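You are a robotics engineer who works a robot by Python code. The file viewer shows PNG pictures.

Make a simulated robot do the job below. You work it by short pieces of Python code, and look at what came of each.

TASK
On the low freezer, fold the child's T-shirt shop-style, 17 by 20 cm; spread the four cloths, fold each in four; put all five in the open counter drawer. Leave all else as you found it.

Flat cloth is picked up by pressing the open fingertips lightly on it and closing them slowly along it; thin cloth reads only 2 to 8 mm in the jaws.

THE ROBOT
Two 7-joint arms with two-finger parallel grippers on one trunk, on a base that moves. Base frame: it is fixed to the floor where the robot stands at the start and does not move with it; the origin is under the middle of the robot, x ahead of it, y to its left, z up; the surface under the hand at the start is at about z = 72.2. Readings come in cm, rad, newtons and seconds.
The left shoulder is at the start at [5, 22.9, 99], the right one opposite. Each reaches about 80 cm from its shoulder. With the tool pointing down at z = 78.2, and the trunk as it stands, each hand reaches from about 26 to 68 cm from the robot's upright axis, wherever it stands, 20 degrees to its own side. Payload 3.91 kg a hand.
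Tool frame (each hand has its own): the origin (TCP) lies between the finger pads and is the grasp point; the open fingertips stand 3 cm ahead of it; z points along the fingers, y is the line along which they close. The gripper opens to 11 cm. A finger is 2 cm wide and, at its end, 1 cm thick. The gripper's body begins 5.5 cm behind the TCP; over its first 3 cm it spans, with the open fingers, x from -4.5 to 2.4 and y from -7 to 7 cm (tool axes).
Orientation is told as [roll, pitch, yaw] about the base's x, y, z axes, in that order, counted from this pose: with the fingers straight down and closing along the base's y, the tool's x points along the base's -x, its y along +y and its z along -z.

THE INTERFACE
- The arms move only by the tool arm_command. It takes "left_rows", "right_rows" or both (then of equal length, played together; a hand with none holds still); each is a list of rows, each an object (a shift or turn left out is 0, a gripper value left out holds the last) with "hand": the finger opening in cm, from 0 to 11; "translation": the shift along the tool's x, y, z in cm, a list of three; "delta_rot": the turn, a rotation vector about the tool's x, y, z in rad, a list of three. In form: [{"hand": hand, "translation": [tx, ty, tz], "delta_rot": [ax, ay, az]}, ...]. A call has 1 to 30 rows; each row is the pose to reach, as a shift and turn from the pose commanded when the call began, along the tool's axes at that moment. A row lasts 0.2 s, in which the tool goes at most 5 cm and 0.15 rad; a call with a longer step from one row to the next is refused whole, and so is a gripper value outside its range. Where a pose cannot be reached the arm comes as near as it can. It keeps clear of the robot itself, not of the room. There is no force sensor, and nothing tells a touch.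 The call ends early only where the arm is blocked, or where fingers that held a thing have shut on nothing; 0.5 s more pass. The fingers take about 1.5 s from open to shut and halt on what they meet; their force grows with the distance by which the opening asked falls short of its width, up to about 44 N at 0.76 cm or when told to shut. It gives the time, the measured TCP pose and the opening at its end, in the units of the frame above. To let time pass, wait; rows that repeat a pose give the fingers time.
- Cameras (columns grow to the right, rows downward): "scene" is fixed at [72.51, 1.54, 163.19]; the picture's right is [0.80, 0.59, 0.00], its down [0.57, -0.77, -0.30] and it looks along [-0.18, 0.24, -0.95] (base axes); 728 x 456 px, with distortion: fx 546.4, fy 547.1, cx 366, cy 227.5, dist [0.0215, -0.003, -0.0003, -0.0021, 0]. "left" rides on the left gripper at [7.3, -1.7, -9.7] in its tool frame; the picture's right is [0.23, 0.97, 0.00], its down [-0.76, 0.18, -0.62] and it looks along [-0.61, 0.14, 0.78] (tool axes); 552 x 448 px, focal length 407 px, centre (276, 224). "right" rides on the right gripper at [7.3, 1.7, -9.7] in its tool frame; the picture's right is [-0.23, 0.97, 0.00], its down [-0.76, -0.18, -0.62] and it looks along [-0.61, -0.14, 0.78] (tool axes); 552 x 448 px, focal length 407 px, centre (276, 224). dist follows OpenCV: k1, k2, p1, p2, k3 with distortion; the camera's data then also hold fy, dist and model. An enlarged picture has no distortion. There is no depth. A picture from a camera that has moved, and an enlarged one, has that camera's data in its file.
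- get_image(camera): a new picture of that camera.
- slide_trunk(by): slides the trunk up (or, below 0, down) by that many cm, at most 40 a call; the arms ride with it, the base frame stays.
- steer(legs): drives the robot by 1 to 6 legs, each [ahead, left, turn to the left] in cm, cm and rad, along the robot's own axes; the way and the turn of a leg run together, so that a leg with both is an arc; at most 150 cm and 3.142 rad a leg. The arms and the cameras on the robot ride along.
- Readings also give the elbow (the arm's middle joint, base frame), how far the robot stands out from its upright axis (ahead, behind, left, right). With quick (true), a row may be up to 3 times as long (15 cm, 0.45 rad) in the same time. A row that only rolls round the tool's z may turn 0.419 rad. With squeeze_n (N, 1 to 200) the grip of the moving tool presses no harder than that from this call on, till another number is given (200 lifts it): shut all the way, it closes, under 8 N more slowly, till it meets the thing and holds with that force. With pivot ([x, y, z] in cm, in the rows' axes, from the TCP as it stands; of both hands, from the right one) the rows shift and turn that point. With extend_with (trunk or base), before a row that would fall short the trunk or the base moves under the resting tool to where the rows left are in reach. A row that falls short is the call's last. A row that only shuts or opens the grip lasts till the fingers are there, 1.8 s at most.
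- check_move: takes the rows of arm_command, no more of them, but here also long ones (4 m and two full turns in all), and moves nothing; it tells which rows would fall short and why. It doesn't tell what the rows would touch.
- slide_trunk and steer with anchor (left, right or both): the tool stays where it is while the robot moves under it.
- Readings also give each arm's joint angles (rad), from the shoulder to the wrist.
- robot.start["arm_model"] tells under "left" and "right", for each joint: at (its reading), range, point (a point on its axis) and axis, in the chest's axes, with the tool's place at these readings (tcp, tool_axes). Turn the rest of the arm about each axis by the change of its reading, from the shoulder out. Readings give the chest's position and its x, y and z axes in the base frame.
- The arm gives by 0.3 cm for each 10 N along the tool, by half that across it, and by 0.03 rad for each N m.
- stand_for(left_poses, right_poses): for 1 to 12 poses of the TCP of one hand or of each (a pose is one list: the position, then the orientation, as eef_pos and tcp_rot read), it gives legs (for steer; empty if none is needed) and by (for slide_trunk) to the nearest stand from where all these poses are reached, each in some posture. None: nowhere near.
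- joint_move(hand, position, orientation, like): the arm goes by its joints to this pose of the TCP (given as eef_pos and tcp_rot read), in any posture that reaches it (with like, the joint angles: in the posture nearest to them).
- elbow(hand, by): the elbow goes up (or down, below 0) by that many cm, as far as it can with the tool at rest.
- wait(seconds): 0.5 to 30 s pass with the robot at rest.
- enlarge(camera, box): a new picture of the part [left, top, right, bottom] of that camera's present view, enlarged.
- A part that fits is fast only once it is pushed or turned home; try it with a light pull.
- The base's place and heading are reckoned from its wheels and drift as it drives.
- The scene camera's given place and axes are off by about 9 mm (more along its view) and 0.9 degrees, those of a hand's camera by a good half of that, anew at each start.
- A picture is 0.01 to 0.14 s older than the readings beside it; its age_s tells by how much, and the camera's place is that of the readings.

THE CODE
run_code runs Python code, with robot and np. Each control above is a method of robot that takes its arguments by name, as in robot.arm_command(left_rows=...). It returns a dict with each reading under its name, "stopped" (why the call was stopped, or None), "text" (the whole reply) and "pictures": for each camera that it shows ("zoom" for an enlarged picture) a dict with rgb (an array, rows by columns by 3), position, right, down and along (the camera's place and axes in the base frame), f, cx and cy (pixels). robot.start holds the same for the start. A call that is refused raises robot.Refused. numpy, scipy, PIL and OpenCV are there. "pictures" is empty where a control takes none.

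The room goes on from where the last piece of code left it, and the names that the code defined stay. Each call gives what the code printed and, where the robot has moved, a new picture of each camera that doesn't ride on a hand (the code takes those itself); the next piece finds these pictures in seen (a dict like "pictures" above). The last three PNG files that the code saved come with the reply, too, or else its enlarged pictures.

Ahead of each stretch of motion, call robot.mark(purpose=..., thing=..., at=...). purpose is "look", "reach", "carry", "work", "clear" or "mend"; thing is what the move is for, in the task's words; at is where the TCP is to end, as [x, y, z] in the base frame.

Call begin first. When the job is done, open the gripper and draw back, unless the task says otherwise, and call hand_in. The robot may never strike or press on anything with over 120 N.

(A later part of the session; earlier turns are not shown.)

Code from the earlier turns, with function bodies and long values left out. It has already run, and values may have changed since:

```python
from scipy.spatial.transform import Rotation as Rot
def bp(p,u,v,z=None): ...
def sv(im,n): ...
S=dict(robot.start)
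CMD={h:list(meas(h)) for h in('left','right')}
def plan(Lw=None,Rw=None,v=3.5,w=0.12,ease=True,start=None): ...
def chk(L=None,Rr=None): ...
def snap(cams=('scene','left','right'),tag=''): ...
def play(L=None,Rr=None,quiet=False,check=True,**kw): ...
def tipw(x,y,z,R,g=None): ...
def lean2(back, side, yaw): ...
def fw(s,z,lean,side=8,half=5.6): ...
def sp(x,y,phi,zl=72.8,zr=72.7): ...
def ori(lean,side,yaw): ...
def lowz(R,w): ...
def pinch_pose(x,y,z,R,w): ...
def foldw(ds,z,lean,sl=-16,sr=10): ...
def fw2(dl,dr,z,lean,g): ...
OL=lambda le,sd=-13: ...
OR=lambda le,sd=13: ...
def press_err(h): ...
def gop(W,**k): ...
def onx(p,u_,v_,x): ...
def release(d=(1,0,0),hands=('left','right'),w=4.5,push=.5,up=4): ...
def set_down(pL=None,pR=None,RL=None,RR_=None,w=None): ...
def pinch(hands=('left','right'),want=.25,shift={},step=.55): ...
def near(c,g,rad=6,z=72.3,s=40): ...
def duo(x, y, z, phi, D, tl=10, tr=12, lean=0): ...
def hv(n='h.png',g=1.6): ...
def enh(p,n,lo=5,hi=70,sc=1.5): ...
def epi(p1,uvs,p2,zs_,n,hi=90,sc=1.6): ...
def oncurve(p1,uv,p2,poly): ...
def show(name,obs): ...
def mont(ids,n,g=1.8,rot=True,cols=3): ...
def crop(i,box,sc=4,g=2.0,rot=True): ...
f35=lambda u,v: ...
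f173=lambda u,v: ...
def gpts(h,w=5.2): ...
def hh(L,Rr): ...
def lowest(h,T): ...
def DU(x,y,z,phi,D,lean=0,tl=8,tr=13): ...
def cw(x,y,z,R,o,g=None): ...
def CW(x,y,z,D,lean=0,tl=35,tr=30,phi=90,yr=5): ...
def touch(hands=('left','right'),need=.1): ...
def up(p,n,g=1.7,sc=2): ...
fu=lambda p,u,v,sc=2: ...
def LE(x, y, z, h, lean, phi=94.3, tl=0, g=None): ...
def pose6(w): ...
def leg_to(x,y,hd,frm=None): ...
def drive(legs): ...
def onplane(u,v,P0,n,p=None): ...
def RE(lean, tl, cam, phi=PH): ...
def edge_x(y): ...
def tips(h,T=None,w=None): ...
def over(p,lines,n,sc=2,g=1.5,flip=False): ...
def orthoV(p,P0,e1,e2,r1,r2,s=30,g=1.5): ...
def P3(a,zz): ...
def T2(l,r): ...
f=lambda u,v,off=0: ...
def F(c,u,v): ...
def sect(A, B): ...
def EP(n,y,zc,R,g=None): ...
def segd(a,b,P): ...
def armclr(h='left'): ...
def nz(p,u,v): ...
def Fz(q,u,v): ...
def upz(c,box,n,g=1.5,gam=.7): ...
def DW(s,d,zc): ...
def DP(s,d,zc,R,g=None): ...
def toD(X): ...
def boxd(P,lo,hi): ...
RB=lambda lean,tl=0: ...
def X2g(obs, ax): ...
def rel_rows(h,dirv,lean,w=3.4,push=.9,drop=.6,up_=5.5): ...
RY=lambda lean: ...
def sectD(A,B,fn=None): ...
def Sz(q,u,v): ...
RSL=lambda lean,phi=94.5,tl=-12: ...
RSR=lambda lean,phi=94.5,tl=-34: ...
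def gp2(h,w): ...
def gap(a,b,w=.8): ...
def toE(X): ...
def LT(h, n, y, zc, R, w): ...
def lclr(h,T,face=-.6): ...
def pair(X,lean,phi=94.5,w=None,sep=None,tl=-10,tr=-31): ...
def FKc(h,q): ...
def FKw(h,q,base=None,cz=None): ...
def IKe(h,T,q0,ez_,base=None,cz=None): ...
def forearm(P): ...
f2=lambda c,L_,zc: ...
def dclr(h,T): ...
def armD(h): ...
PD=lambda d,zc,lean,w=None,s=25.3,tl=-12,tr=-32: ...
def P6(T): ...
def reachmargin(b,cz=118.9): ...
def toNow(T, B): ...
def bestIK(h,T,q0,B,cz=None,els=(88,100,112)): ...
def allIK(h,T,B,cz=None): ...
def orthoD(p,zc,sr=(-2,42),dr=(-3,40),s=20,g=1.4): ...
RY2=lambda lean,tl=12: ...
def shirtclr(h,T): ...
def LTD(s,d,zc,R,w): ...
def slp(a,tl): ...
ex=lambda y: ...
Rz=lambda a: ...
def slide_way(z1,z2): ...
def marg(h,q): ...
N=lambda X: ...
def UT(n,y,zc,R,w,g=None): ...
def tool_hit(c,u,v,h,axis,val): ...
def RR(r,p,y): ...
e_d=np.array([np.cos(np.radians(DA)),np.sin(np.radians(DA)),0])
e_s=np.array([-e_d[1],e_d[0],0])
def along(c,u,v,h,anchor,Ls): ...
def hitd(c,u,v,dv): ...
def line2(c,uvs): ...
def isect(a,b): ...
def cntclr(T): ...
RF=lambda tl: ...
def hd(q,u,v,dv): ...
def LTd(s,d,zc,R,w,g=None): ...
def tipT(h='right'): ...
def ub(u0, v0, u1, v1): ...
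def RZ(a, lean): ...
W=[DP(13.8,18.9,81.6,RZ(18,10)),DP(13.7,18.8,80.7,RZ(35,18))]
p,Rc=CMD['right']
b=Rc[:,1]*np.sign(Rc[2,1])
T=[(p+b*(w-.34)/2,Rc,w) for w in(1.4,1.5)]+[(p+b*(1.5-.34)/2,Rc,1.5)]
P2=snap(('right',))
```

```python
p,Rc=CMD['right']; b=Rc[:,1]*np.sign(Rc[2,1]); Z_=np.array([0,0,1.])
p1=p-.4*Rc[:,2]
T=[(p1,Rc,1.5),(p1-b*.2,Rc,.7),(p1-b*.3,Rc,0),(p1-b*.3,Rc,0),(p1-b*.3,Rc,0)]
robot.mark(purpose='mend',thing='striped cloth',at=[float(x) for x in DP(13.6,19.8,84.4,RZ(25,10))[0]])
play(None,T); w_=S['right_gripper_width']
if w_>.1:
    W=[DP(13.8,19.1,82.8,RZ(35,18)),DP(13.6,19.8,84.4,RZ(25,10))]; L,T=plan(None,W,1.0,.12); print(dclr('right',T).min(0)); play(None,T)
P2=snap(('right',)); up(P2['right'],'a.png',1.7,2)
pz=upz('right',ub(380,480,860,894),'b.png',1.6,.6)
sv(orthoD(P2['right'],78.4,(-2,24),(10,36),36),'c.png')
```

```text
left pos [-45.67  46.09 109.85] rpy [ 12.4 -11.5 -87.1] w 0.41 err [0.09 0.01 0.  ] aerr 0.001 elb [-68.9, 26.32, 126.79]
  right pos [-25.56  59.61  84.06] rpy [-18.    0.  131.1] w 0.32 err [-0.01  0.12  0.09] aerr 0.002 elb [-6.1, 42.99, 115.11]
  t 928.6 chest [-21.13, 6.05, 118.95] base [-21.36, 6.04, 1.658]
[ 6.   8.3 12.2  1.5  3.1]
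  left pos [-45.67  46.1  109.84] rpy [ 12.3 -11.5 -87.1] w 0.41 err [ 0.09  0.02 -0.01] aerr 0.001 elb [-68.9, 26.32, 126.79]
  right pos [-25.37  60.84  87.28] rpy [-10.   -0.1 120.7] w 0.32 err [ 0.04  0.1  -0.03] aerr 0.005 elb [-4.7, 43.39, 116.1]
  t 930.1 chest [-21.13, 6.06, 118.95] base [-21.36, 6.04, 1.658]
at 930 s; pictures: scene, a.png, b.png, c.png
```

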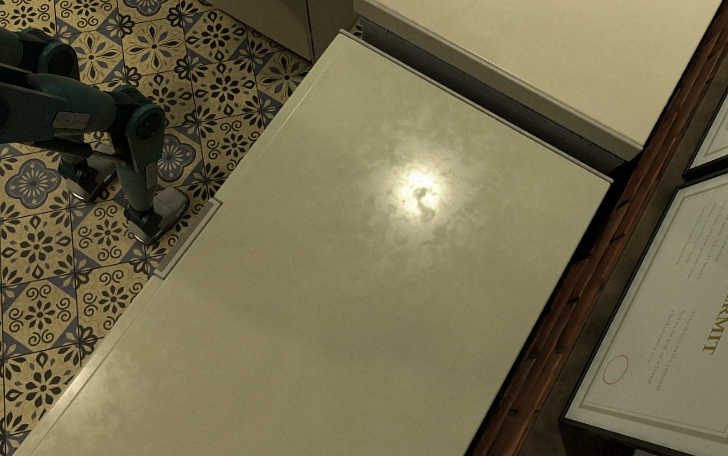

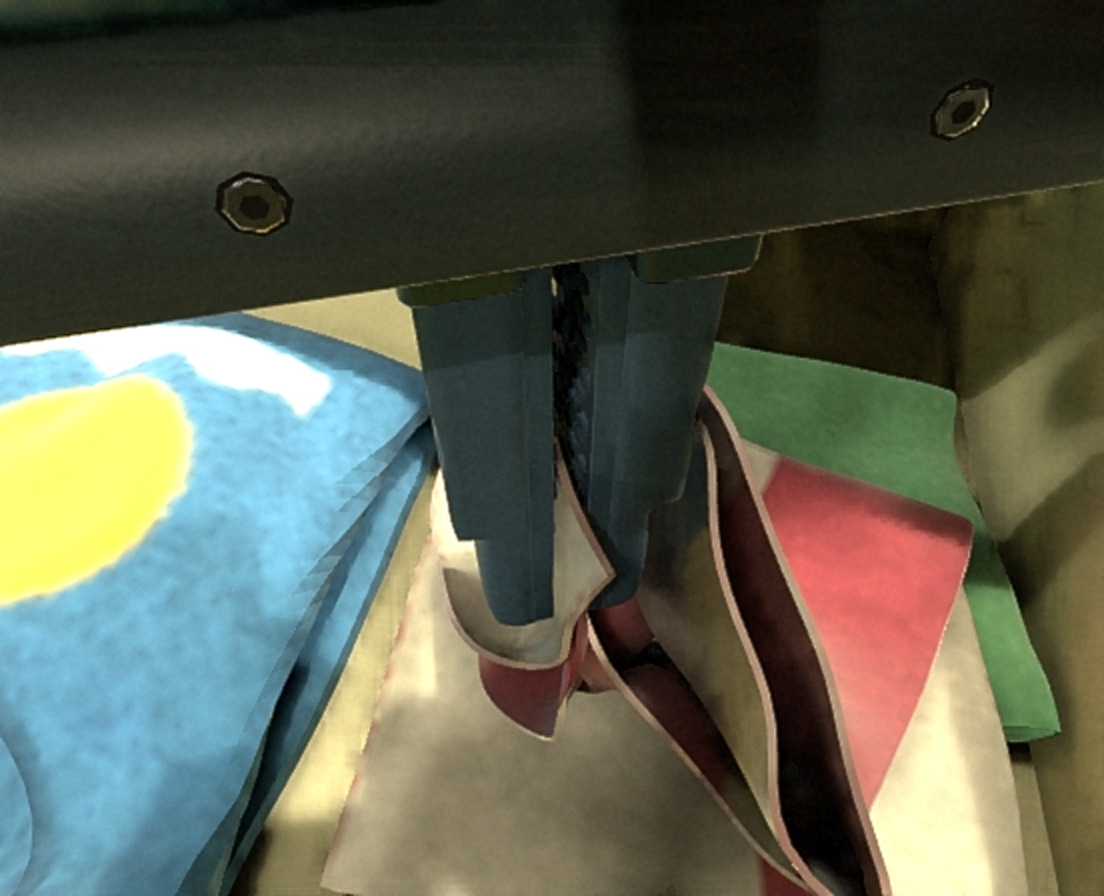

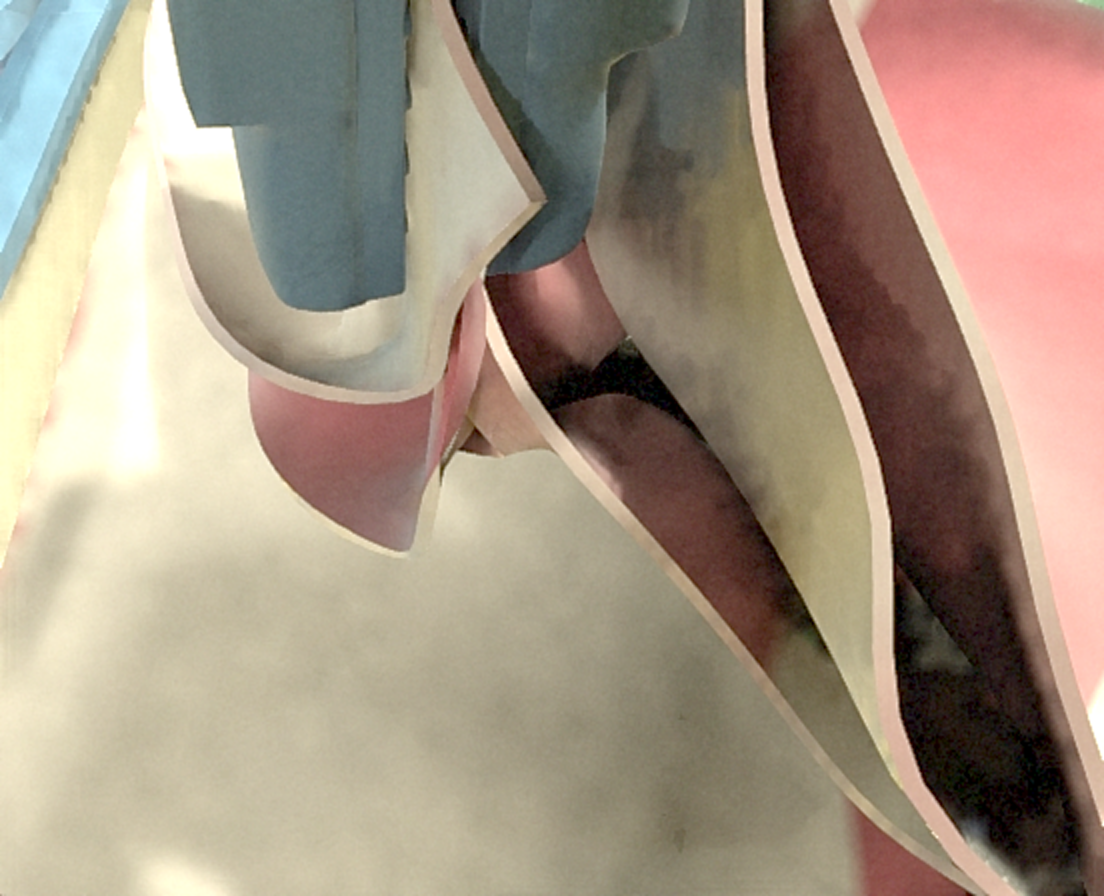

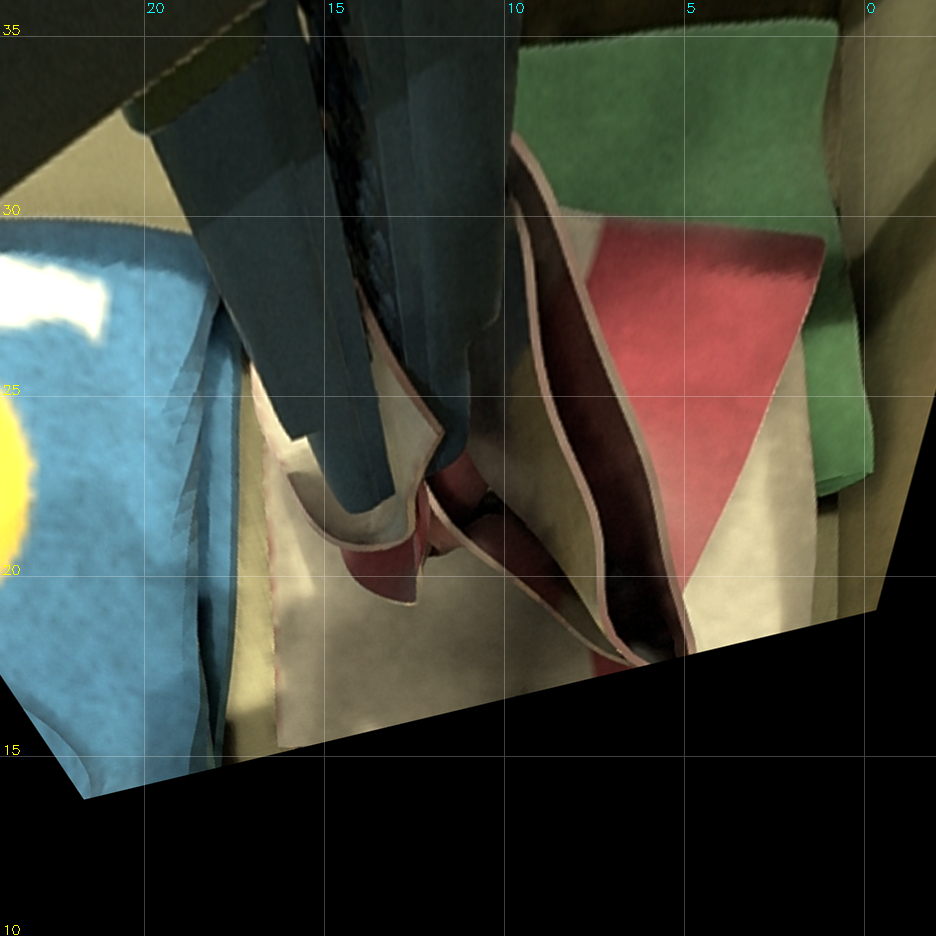

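```python
def RG(a,t):
    return Rot.from_rotvec(np.radians(t)*np.cross([0,0,1.],-np.array(e_d))).as_matrix()@Rot.from_euler('z',np.radians(a)).as_matrix()@RF(0)
print(Rot.from_matrix(RG(-90,30).T@RB(30,0)).magnitude(),Rot.from_matrix(RG(0,20).T@RF(20)).magnitude())
sg=np.sign(RF(0)[:,1]@(-np.array(e_s)))
def RFp(s,d,zc,R,w,g=None):  # pose from the inner finger's tip edge
    return tipw(*(DW(s,d,zc)-sg*R[:,1]*w/2),R,g)
R1=RZ(25,10)
W=[DP(13.3,19.4,82.4,R1),DP(13.2,19.2,81.0,R1)]; L,T=plan(None,W,1.2,.12)
T+=[RFp(13.05,19.27,81.03,R1,w,w) for w in(1.4,2.6,2.6)]
print(dclr('right',T).min(0),shirtclr('right',T).min())
robot.mark(purpose='mend',thing='striped cloth',at=[float(x) for x in T[-1][0]])
play(None,T)
P2=snap(('right',)); up(P2['right'],'a.png',1.7,2)
pz=upz('right',ub(360,320,860,780),'b.png',1.7,.55)
P3=P2['right']
```

```text
1.8248616704057577e-16 6.307745864544216e-17
[ 6.7  7.1 13.   1.6  2.5] 0.9
  left pos [-45.66  46.09 109.85] rpy [ 12.3 -11.5 -87.1] w 0.41 err [0.1  0.01 0.  ] aerr 0.001 elb [-68.9, 26.41, 126.79]
  right pos [-25.91  59.64  83.71] rpy [-10.1  -0.1 120.9] w 2.56 err [-0.    0.03  0.  ] aerr 0.003 elb [-5.41, 43.01, 114.1]
  t 932.0 chest [-21.13, 6.05, 118.95] base [-21.36, 6.04, 1.658]
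at 932 s; pictures: scene, a.png, b.png
```

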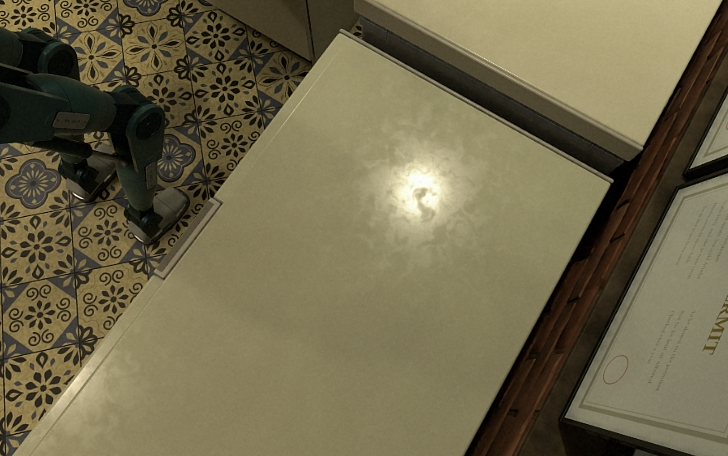

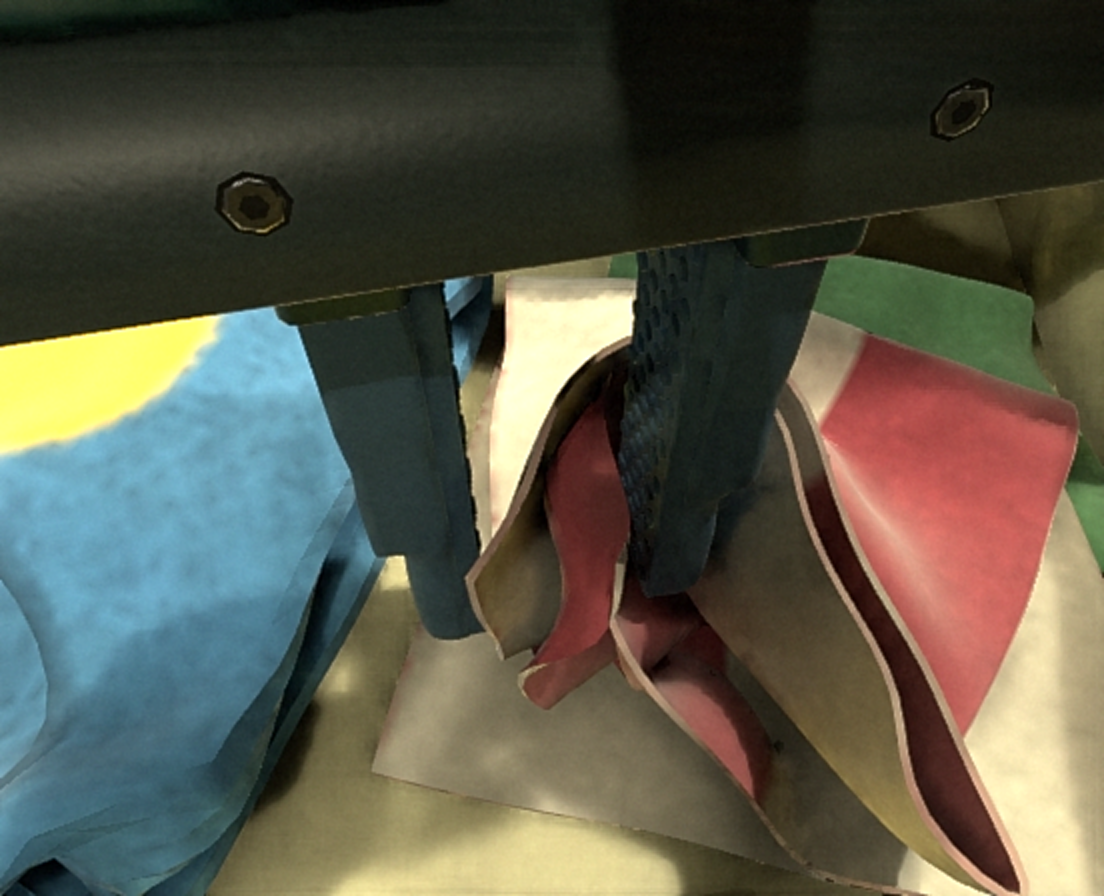

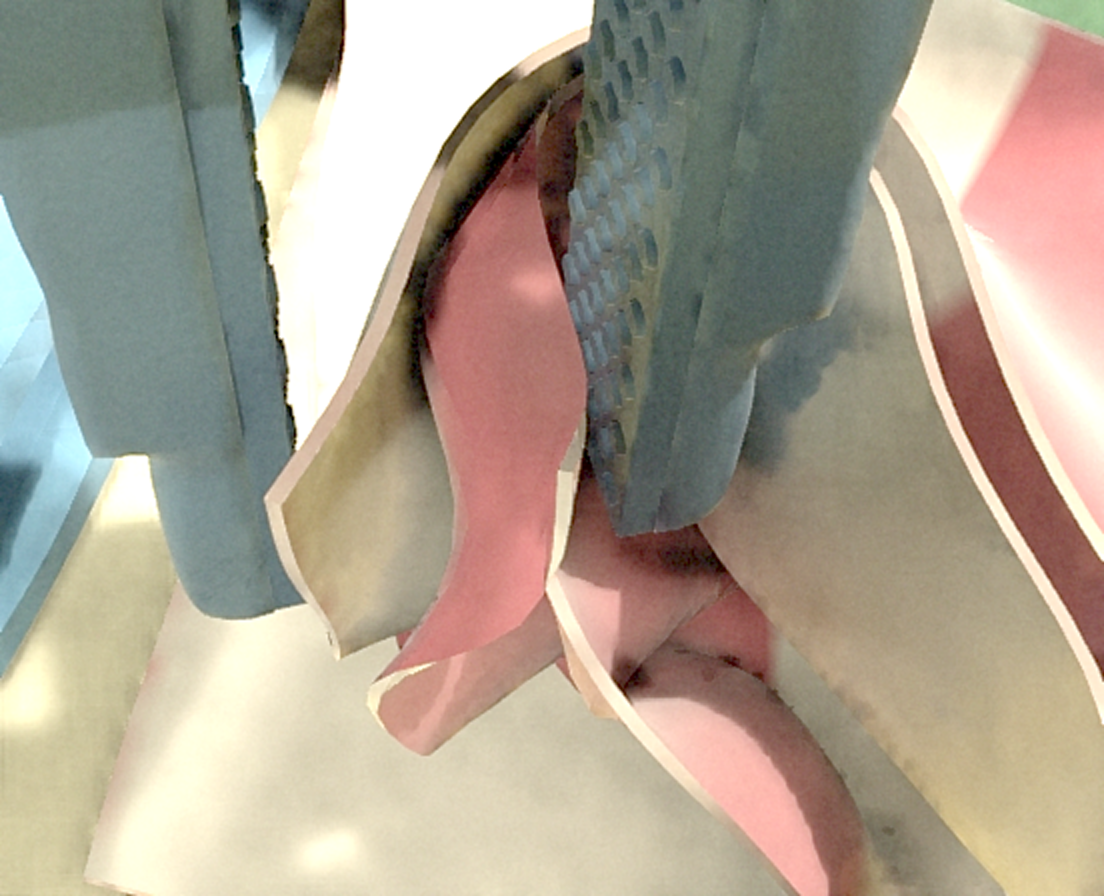

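```python
for nm,(u,v) in dict(l1c=(470,580),e1=(545,430),e2=(620,342),e3=(790,380),e4=(830,480),l2c=(621,562),l2e=(610,400),l3=(614,625),l3b=(645,680),fold=(1020,890),spine0=(1075,405),spine1=(508,280),L4=(373,772)).items():
    print(nm,[np.round(toD(bp(*F(P3,u,v),zc))[:2],1).tolist() for zc in (78.3,79.5,81,82,83,84)])
print(np.round(toD(P3['position']),1))
```

```text
l1c [[15.5, 19.4], [15.5, 18.7], [15.4, 17.8], [15.3, 17.2], [15.2, 16.6], [15.2, 15.9]]
e1 [[14.9, 24.1], [14.9, 23.0], [14.8, 21.6], [14.8, 20.7], [14.8, 19.7], [14.8, 18.8]]
e2 [[13.5, 28.1], [13.6, 26.6], [13.7, 24.8], [13.8, 23.6], [13.9, 22.4], [14.0, 21.2]]
e3 [[8.6, 28.4], [9.1, 26.9], [9.7, 25.1], [10.1, 23.9], [10.6, 22.6], [11.0, 21.4]]
e4 [[7.6, 25.0], [8.2, 23.8], [8.9, 22.3], [9.4, 21.3], [9.8, 20.3], [10.3, 19.3]]
l2c [[12.5, 20.9], [12.7, 20.0], [12.9, 19.0], [13.0, 18.2], [13.2, 17.5], [13.3, 16.8]]
l2e [[13.5, 25.7], [13.6, 24.5], [13.7, 22.9], [13.8, 21.9], [13.8, 20.8], [13.9, 19.8]]
l3 [[12.4, 19.3], [12.6, 18.6], [12.8, 17.7], [13.0, 17.1], [13.1, 16.5], [13.3, 15.9]]
l3b [[11.6, 18.3], [11.9, 17.6], [12.2, 16.8], [12.4, 16.3], [12.6, 15.8], [12.8, 15.2]]
fold [[4.4, 16.2], [5.2, 15.7], [6.3, 15.1], [6.9, 14.7], [7.6, 14.3], [8.3, 14.0]]
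spine0 [[-0.2, 30.7], [1.0, 29.1], [2.5, 27.0], [3.5, 25.6], [4.5, 24.2], [5.6, 22.8]]
spine1 [[17.1, 29.5], [16.9, 27.9], [16.6, 26.0], [16.5, 24.7], [16.3, 23.4], [16.1, 22.1]]
L4 [[16.1, 15.2], [16.0, 14.8], [15.9, 14.3], [15.7, 14.0], [15.6, 13.7], [15.5, 13.4]]
[14.6 10.4 93. ]
at 932 s; pictures: none, as the robot has not moved
```

```python
W=[RFp(12.7,19.5,81.4,RG(5,8),3.7,3.7),RFp(12.3,19.9,81.5,RG(-30,18),3.9,3.9),RFp(12.0,20.5,81.45,RG(-60,25),3.8,3.8),RFp(11.9,21.0,81.4,RG(-86,28),3.6,3.6)]
L,T=plan(None,W,1.4,.14); print(len(T),dclr('right',T).min(0),shirtclr('right',T).min())
assert dclr('right',T).min(0)[:4].min()>1.2
robot.mark(purpose='mend',thing='striped cloth',at=[float(x) for x in T[-1][0]])
play(None,T); print(armD('right'))
P2=snap(('right',)); up(P2['right'],'a.png',1.7,2)
pz=upz('right',ub(420,380,960,860),'b.png',1.4,.65); print(tipT())
sv(orthoD(P2['right'],78.4,(-2,24),(10,36),36),'c.png')
```

```text
16 [ 6.7  5.1 13.3  1.7  2.6] 0.2
  left pos [-45.67  46.09 109.85] rpy [ 12.4 -11.5 -87.1] w 0.41 err [0.09 0.01 0.  ] aerr 0.001 elb [-68.9, 26.3, 126.8]
  right pos [-23.61  62.61  84.85] rpy [27.9 -1.9  9.4] w 3.51 err [-0.06  0.05  0.  ] aerr 0.003 elb [2.7, 43.7, 114.19]
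  t 935.6 chest [-21.14, 6.05, 118.97] base [-21.36, 6.04, 1.658]
[15.  15.6 27.5 16.3]
[11.95 21.09 81.42]
at 936 s; pictures: scene, a.png, b.png, c.png
```

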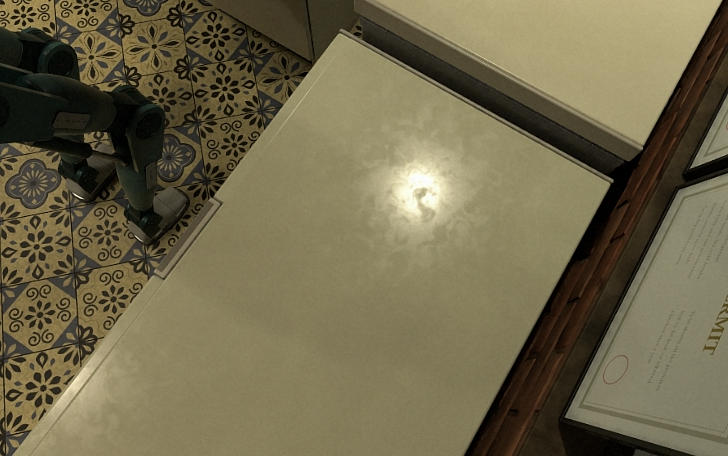

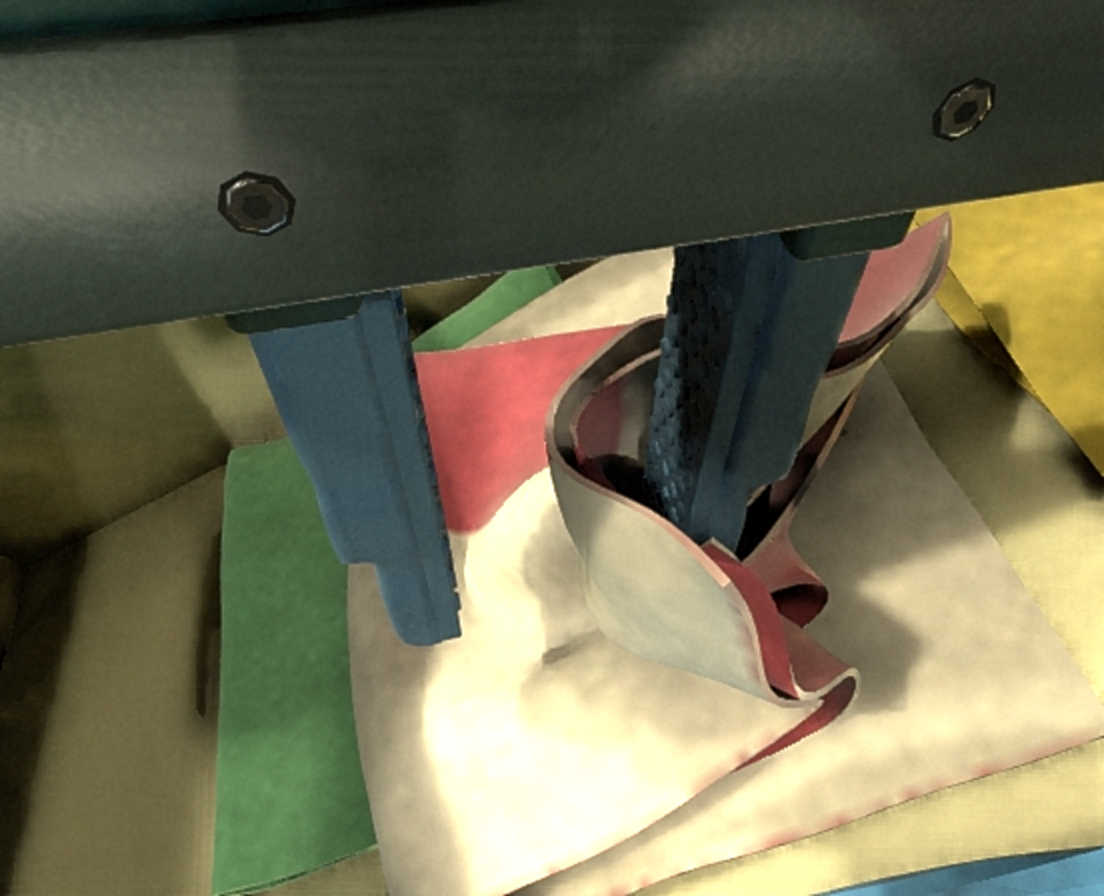

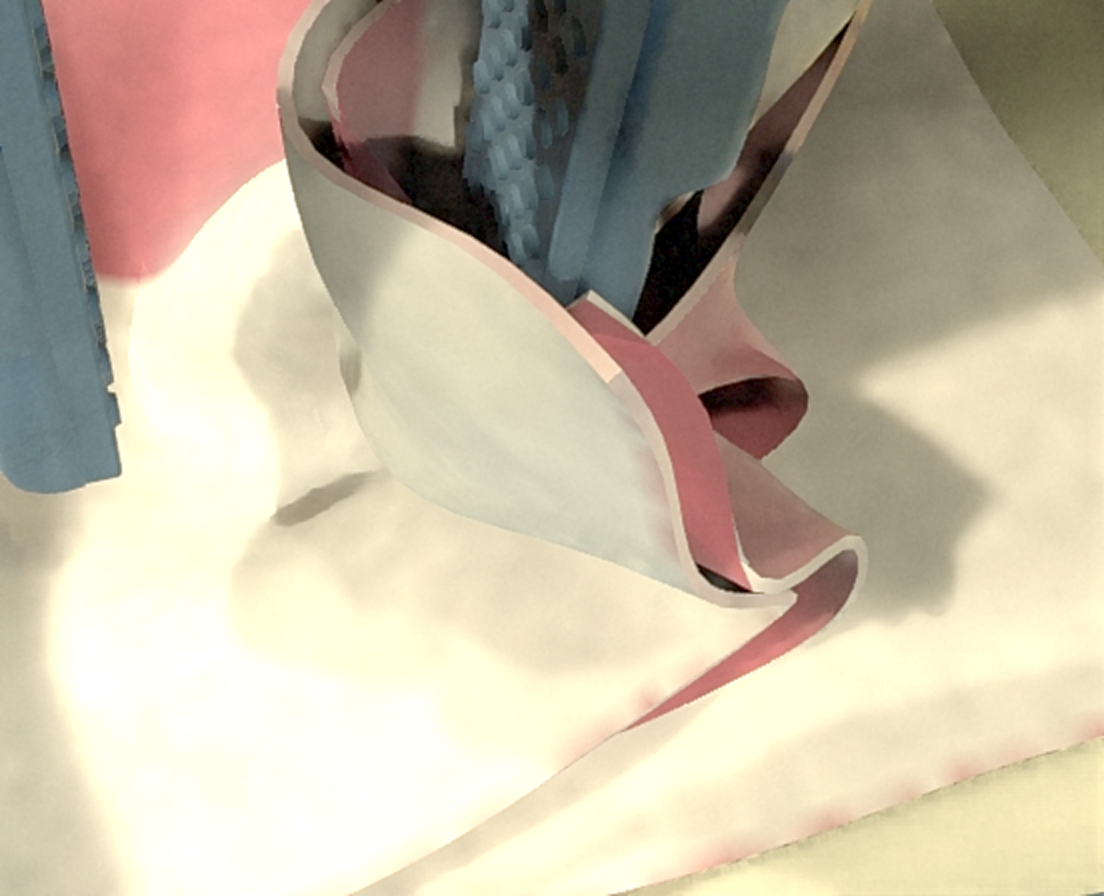

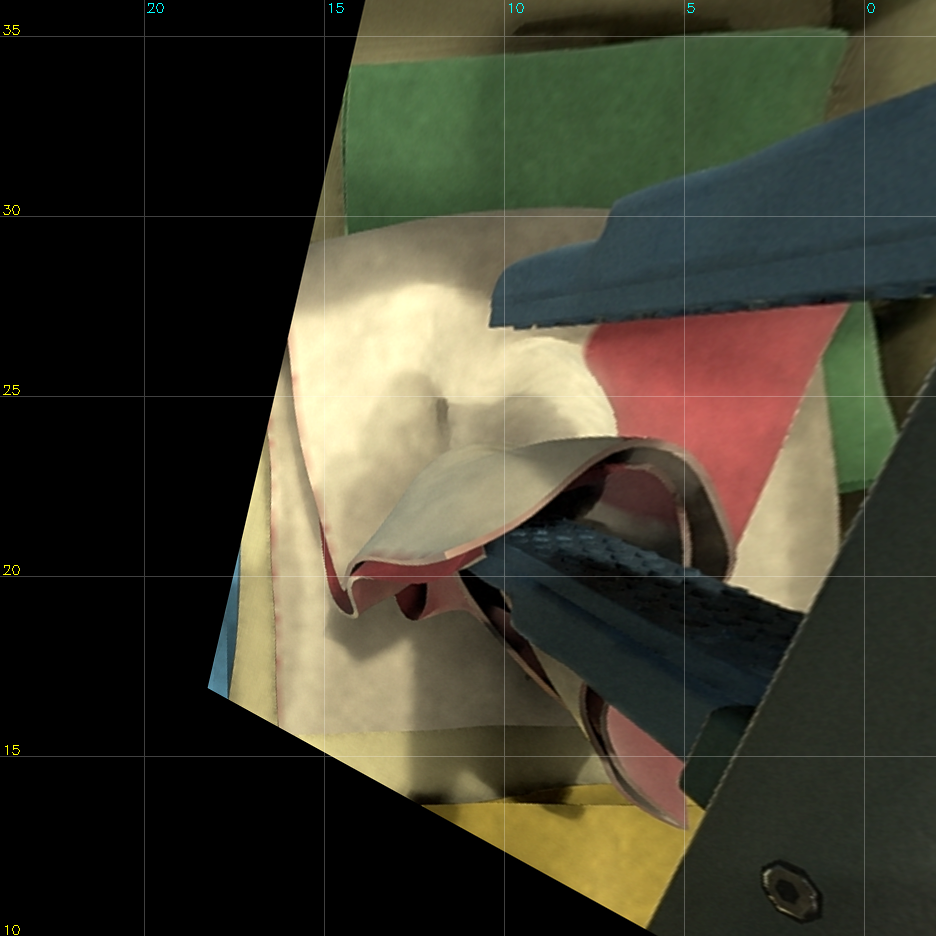

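```python
R_=RG(-88,28)
T=[LTd(11.5,21.2,81.7,R_,3.2,3.2),LTd(11.25,21.5,81.9,R_,2.3,2.3),LTd(11.25,21.7,81.9,R_,1.4,1.4),LTd(11.25,21.8,81.9,R_,.6,.6)]+[LTd(11.25,21.8,81.9,R_,.25,0)]*3
robot.mark(purpose='mend',thing='striped cloth',at=[float(x) for x in LTd(11.6,23.2,85.6,RB(36,0),.25)[0]])
play(None,T); w_=S['right_gripper_width']
P2=snap(('right',)); up(P2['right'],'c.png',1.7,2)
if w_>.1:
    W=[LTd(11.5,22.4,83.8,RB(32,0),.25),LTd(11.6,23.2,85.6,RB(36,0),.25)]; L,T=plan(None,W,1.0,.12); print(dclr('right',T).min(0)); play(None,T)
P2=snap(('right',)); up(P2['right'],'a.png',1.7,2)
sv(orthoD(P2['right'],78.4,(-2,24),(10,36),36),'b.png')
```

```text
left pos [-45.67  46.09 109.85] rpy [ 12.4 -11.5 -87.1] w 0.41 err [0.09 0.01 0.  ] aerr 0.001 elb [-68.9, 26.3, 126.8]
  right pos [-22.67  62.01  84.58] rpy [28.  -1.   7.7] w 0.29 err [0.04 0.04 0.02] aerr 0.001 elb [3.7, 43.58, 114.1]
  t 937.3 chest [-21.13, 6.05, 118.97] base [-21.36, 6.04, 1.658]
[ 8.5  6.4 16.5  3.5  3.6]
  left pos [-45.67  46.09 109.85] rpy [ 12.3 -11.5 -87.1] w 0.41 err [0.09 0.01 0.  ] aerr 0.001 elb [-68.88, 26.4, 126.8]
  right pos [-23.15  63.03  88.14] rpy [35.8  0.2  6. ] w 0.29 err [0.02 0.06 0.08] aerr 0.004 elb [4.4, 43.7, 115.5]
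  t 938.8 chest [-21.13, 6.05, 118.97] base [-21.36, 6.04, 1.658]
at 939 s; pictures: scene, c.png, a.png, b.png
```

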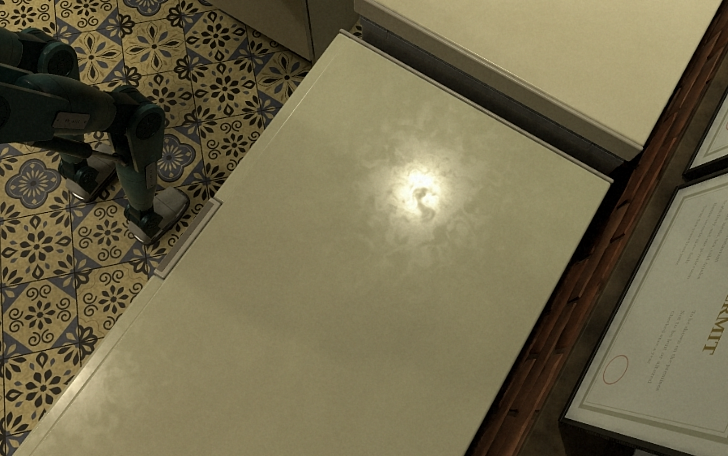

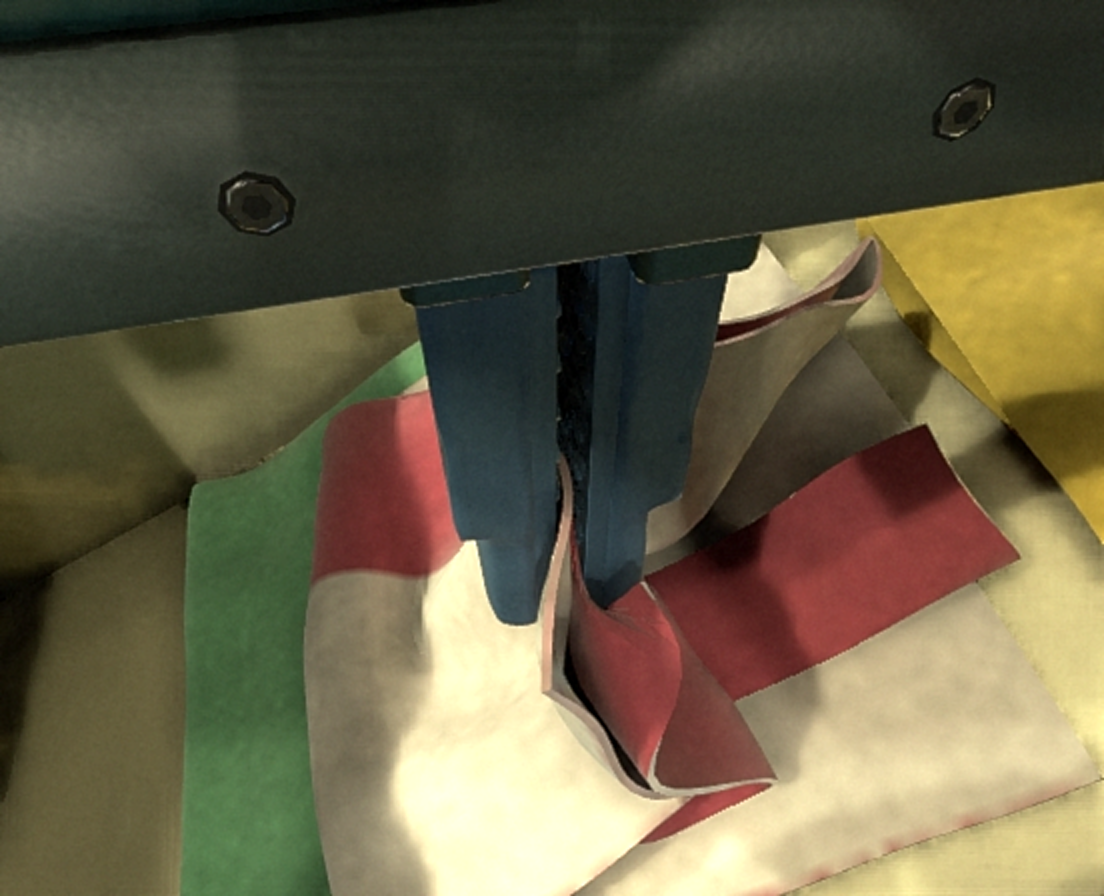

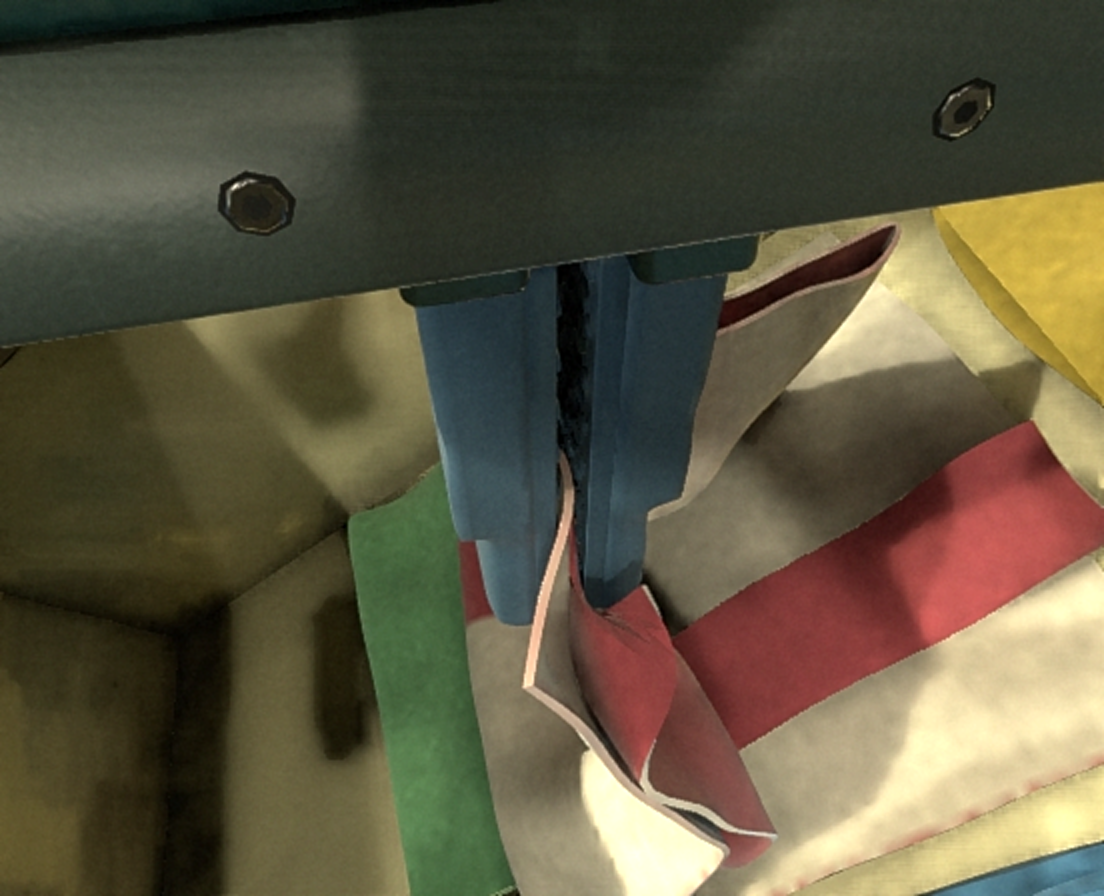

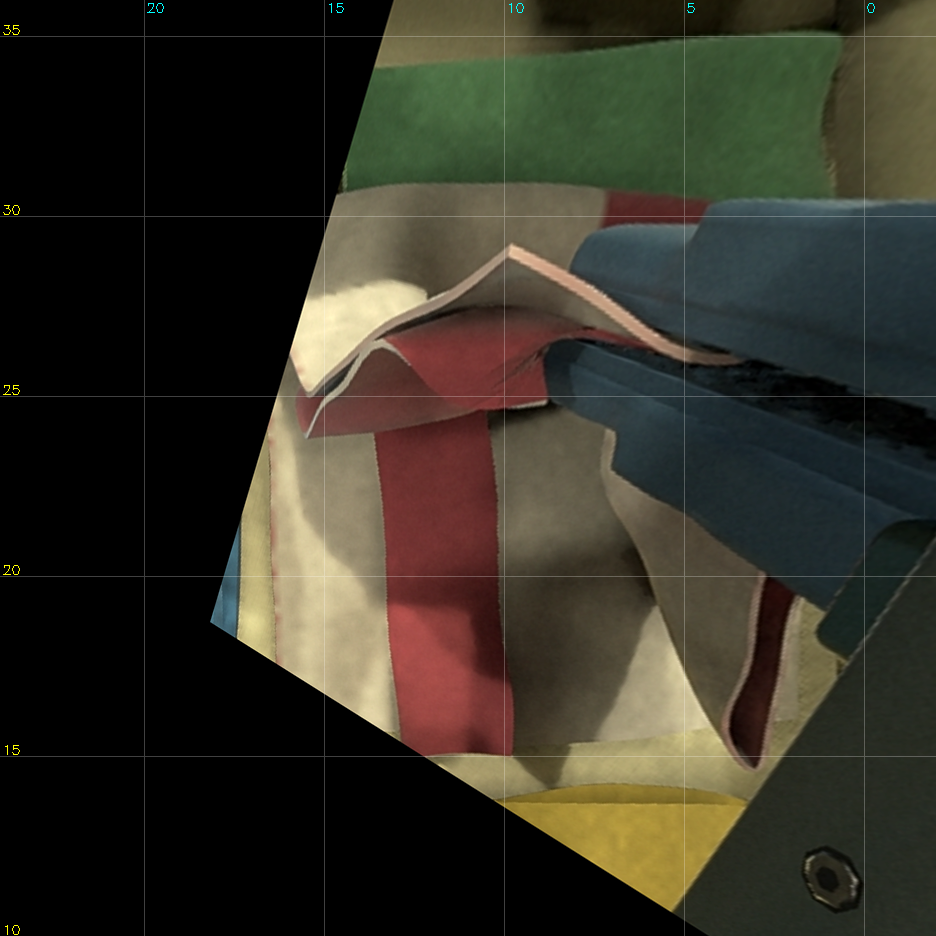

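```python
pz=upz('right',ub(860,380,1102,620),'c.png',1.5,.6)
W=[LTd(11.4,20.6,83.6,RB(36,0),.25),LTd(10.9,19.2,81.3,RB(36,0),.25),LTd(10.5,21.5,81.1,RB(42,0),.25),LTd(10.0,23.9,81.5,RB(46,0),.25)]
L,T=plan(None,W,1.4,.1); print(len(T),dclr('right',T).min(0))
for p,R,_ in T: 
    wr=toD(p-19*R[:,2]); print(round(float(np.hypot(wr[1]-.85,wr[2]-91.9)),1),end=' ')
robot.mark(purpose='mend',thing='striped cloth',at=[float(x) for x in T[-1][0]])
play(None,T); print(armD('right'))
P2=snap(('right',)); up(P2['right'],'a.png',1.7,2)
sv(orthoD(P2['right'],78.4,(-2,24),(10,36),36),'b.png')
```

```text
9 [ 3.6  5.1 16.5  4.1  2.2]
14.5 13.3 11.9 10.4 9.1 8.4 8.3 8.7 8.9   left pos [-45.67  46.09 109.85] rpy [ 12.4 -11.5 -87.1] w 0.41 err [0.09 0.01 0.  ] aerr 0.001 elb [-68.88, 26.41, 126.91]
  right pos [-21.61  63.48  83.64] rpy [46.1 -0.2  5.9] w 0.29 err [-0.    0.05  0.  ] aerr 0.004 elb [4.79, 43.11, 112.0]
  t 941.1 chest [-21.13, 6.02, 119.04] base [-21.36, 6.04, 1.658]
[ 8.9 10.8 27.9 19.5]
at 941 s; pictures: scene, c.png, a.png, b.png
```

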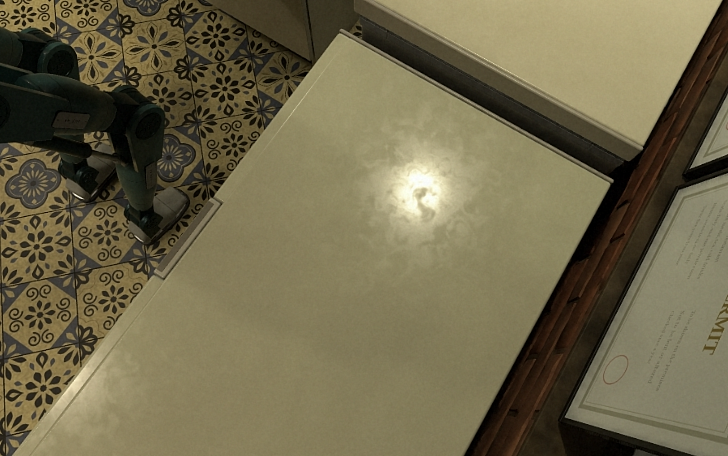

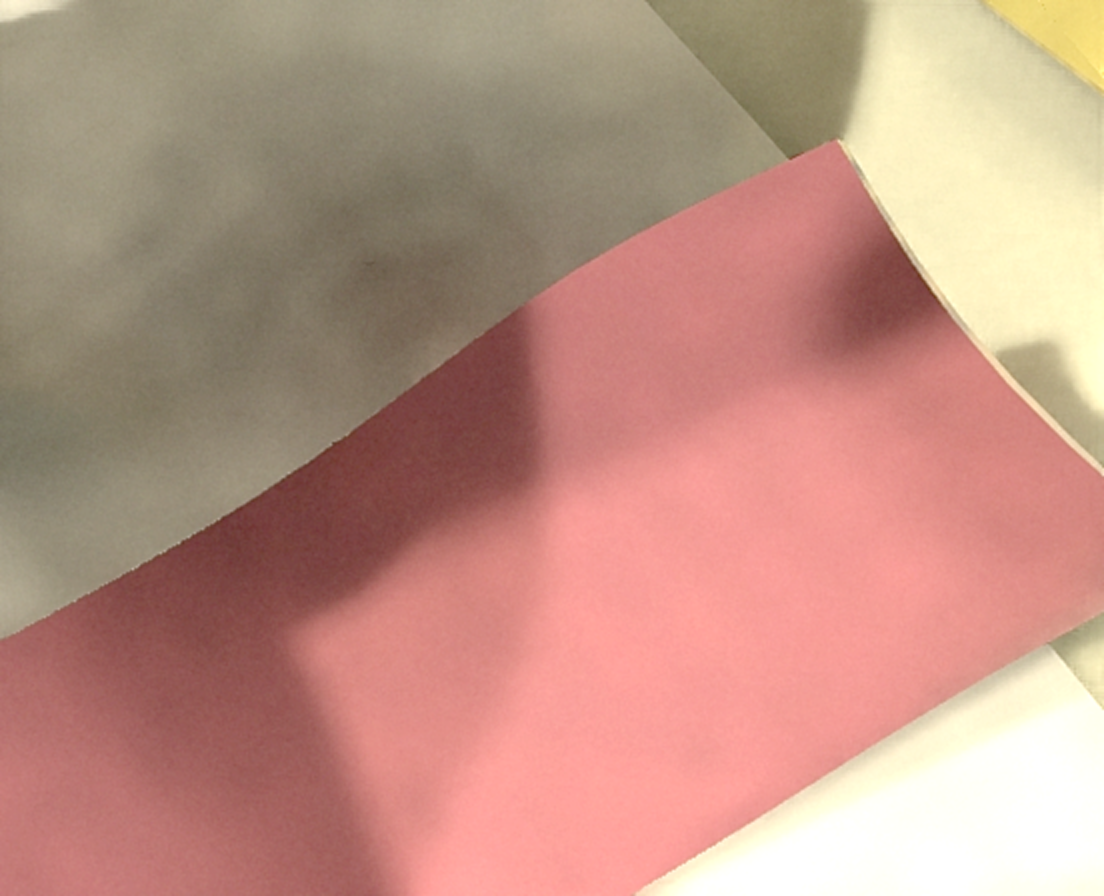

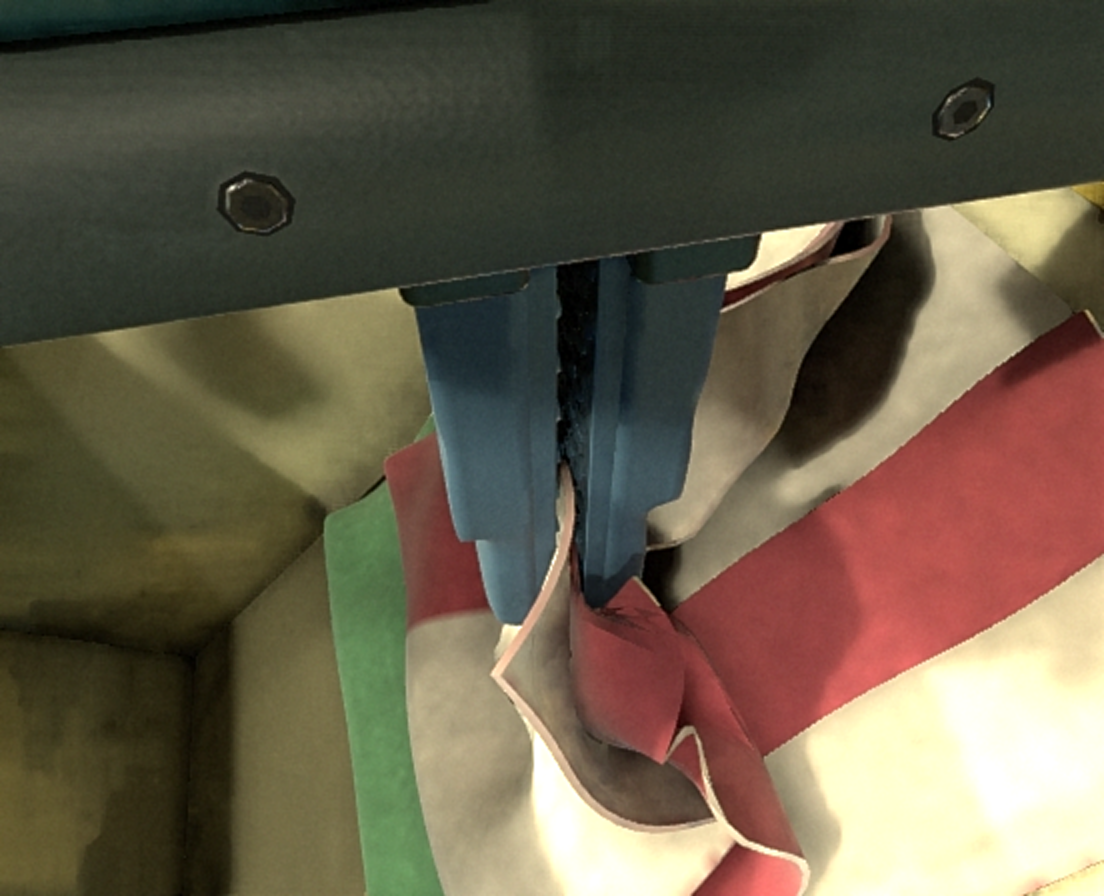

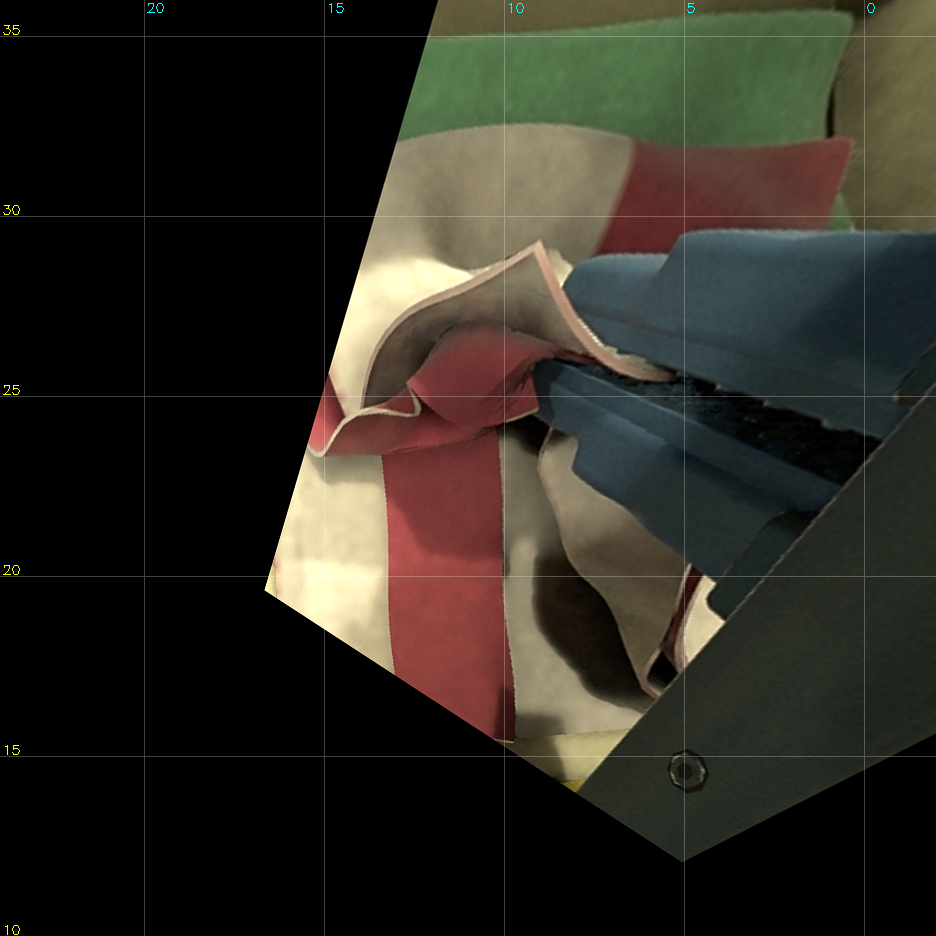

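```python
R_=RB(44,0)
W=[LTd(8.8,24.0,81.9,RB(45,0),.25),LTd(7.6,23.9,81.6,R_,.25)]
L,T=plan(None,W,1.0,.1)
T+=[LTd(7.6,23.8,81.55,R_,1.4,1.4),LTd(7.6,23.5,81.55,R_,2.4,2.4),LTd(7.7,23.0,81.9,R_,2.8,2.8)]
print(len(T),dclr('right',T).min(0))
robot.mark(purpose='mend',thing='striped cloth',at=[float(x) for x in LTd(10.5,18.5,84,RB(25,0),2.8)[0]])
play(None,T); print(armD('right'))
W=[LTd(8.2,22.0,84.3,RB(40,0),2.8),LTd(9.6,19.8,85.8,RB(32,0),2.0,2.0),LTd(10.6,18.3,84.0,RB(24,0),.2,0)]
L,T=plan(None,W,1.5,.1); print(len(T),dclr('right',T).min(0))
play(None,T)
P2=snap(('right',)); up(P2['right'],'a.png',1.7,2)
sv(orthoD(P2['right'],78.4,(-2,24),(10,36),36),'b.png')
```

```text
7 [ 4.2  2.9 18.   4.2  2.7]
  left pos [-45.67  46.09 109.85] rpy [ 12.3 -11.6 -87.1] w 0.41 err [0.09 0.01 0.  ] aerr 0.003 elb [-68.88, 26.41, 126.91]
  right pos [-19.29  63.81  85.06] rpy [44.2  0.   6. ] w 2.77 err [0.04 0.04 0.07] aerr 0.004 elb [7.0, 43.12, 113.81]
  t 942.9 chest [-21.13, 6.03, 119.02] base [-21.36, 6.04, 1.658]
[10.4 11.1 30.7 19.1]
7 [ 5.9  3.  17.6  4.5  3.7]
  left pos [-45.67  46.09 109.85] rpy [ 12.4 -11.5 -87.1] w 0.41 err [0.09 0.01 0.  ] aerr 0.001 elb [-68.88, 26.41, 126.91]
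  right pos [-21.73  58.77  86.77] rpy [24.  -0.1  6.2] w 0.0 err [-0.01  0.05  0.03] aerr 0.004 elb [5.61, 43.59, 116.19]
  t 944.9 chest [-21.14, 6.02, 119.02] base [-21.36, 6.04, 1.658]
at 945 s; pictures: scene, a.png, b.png
```

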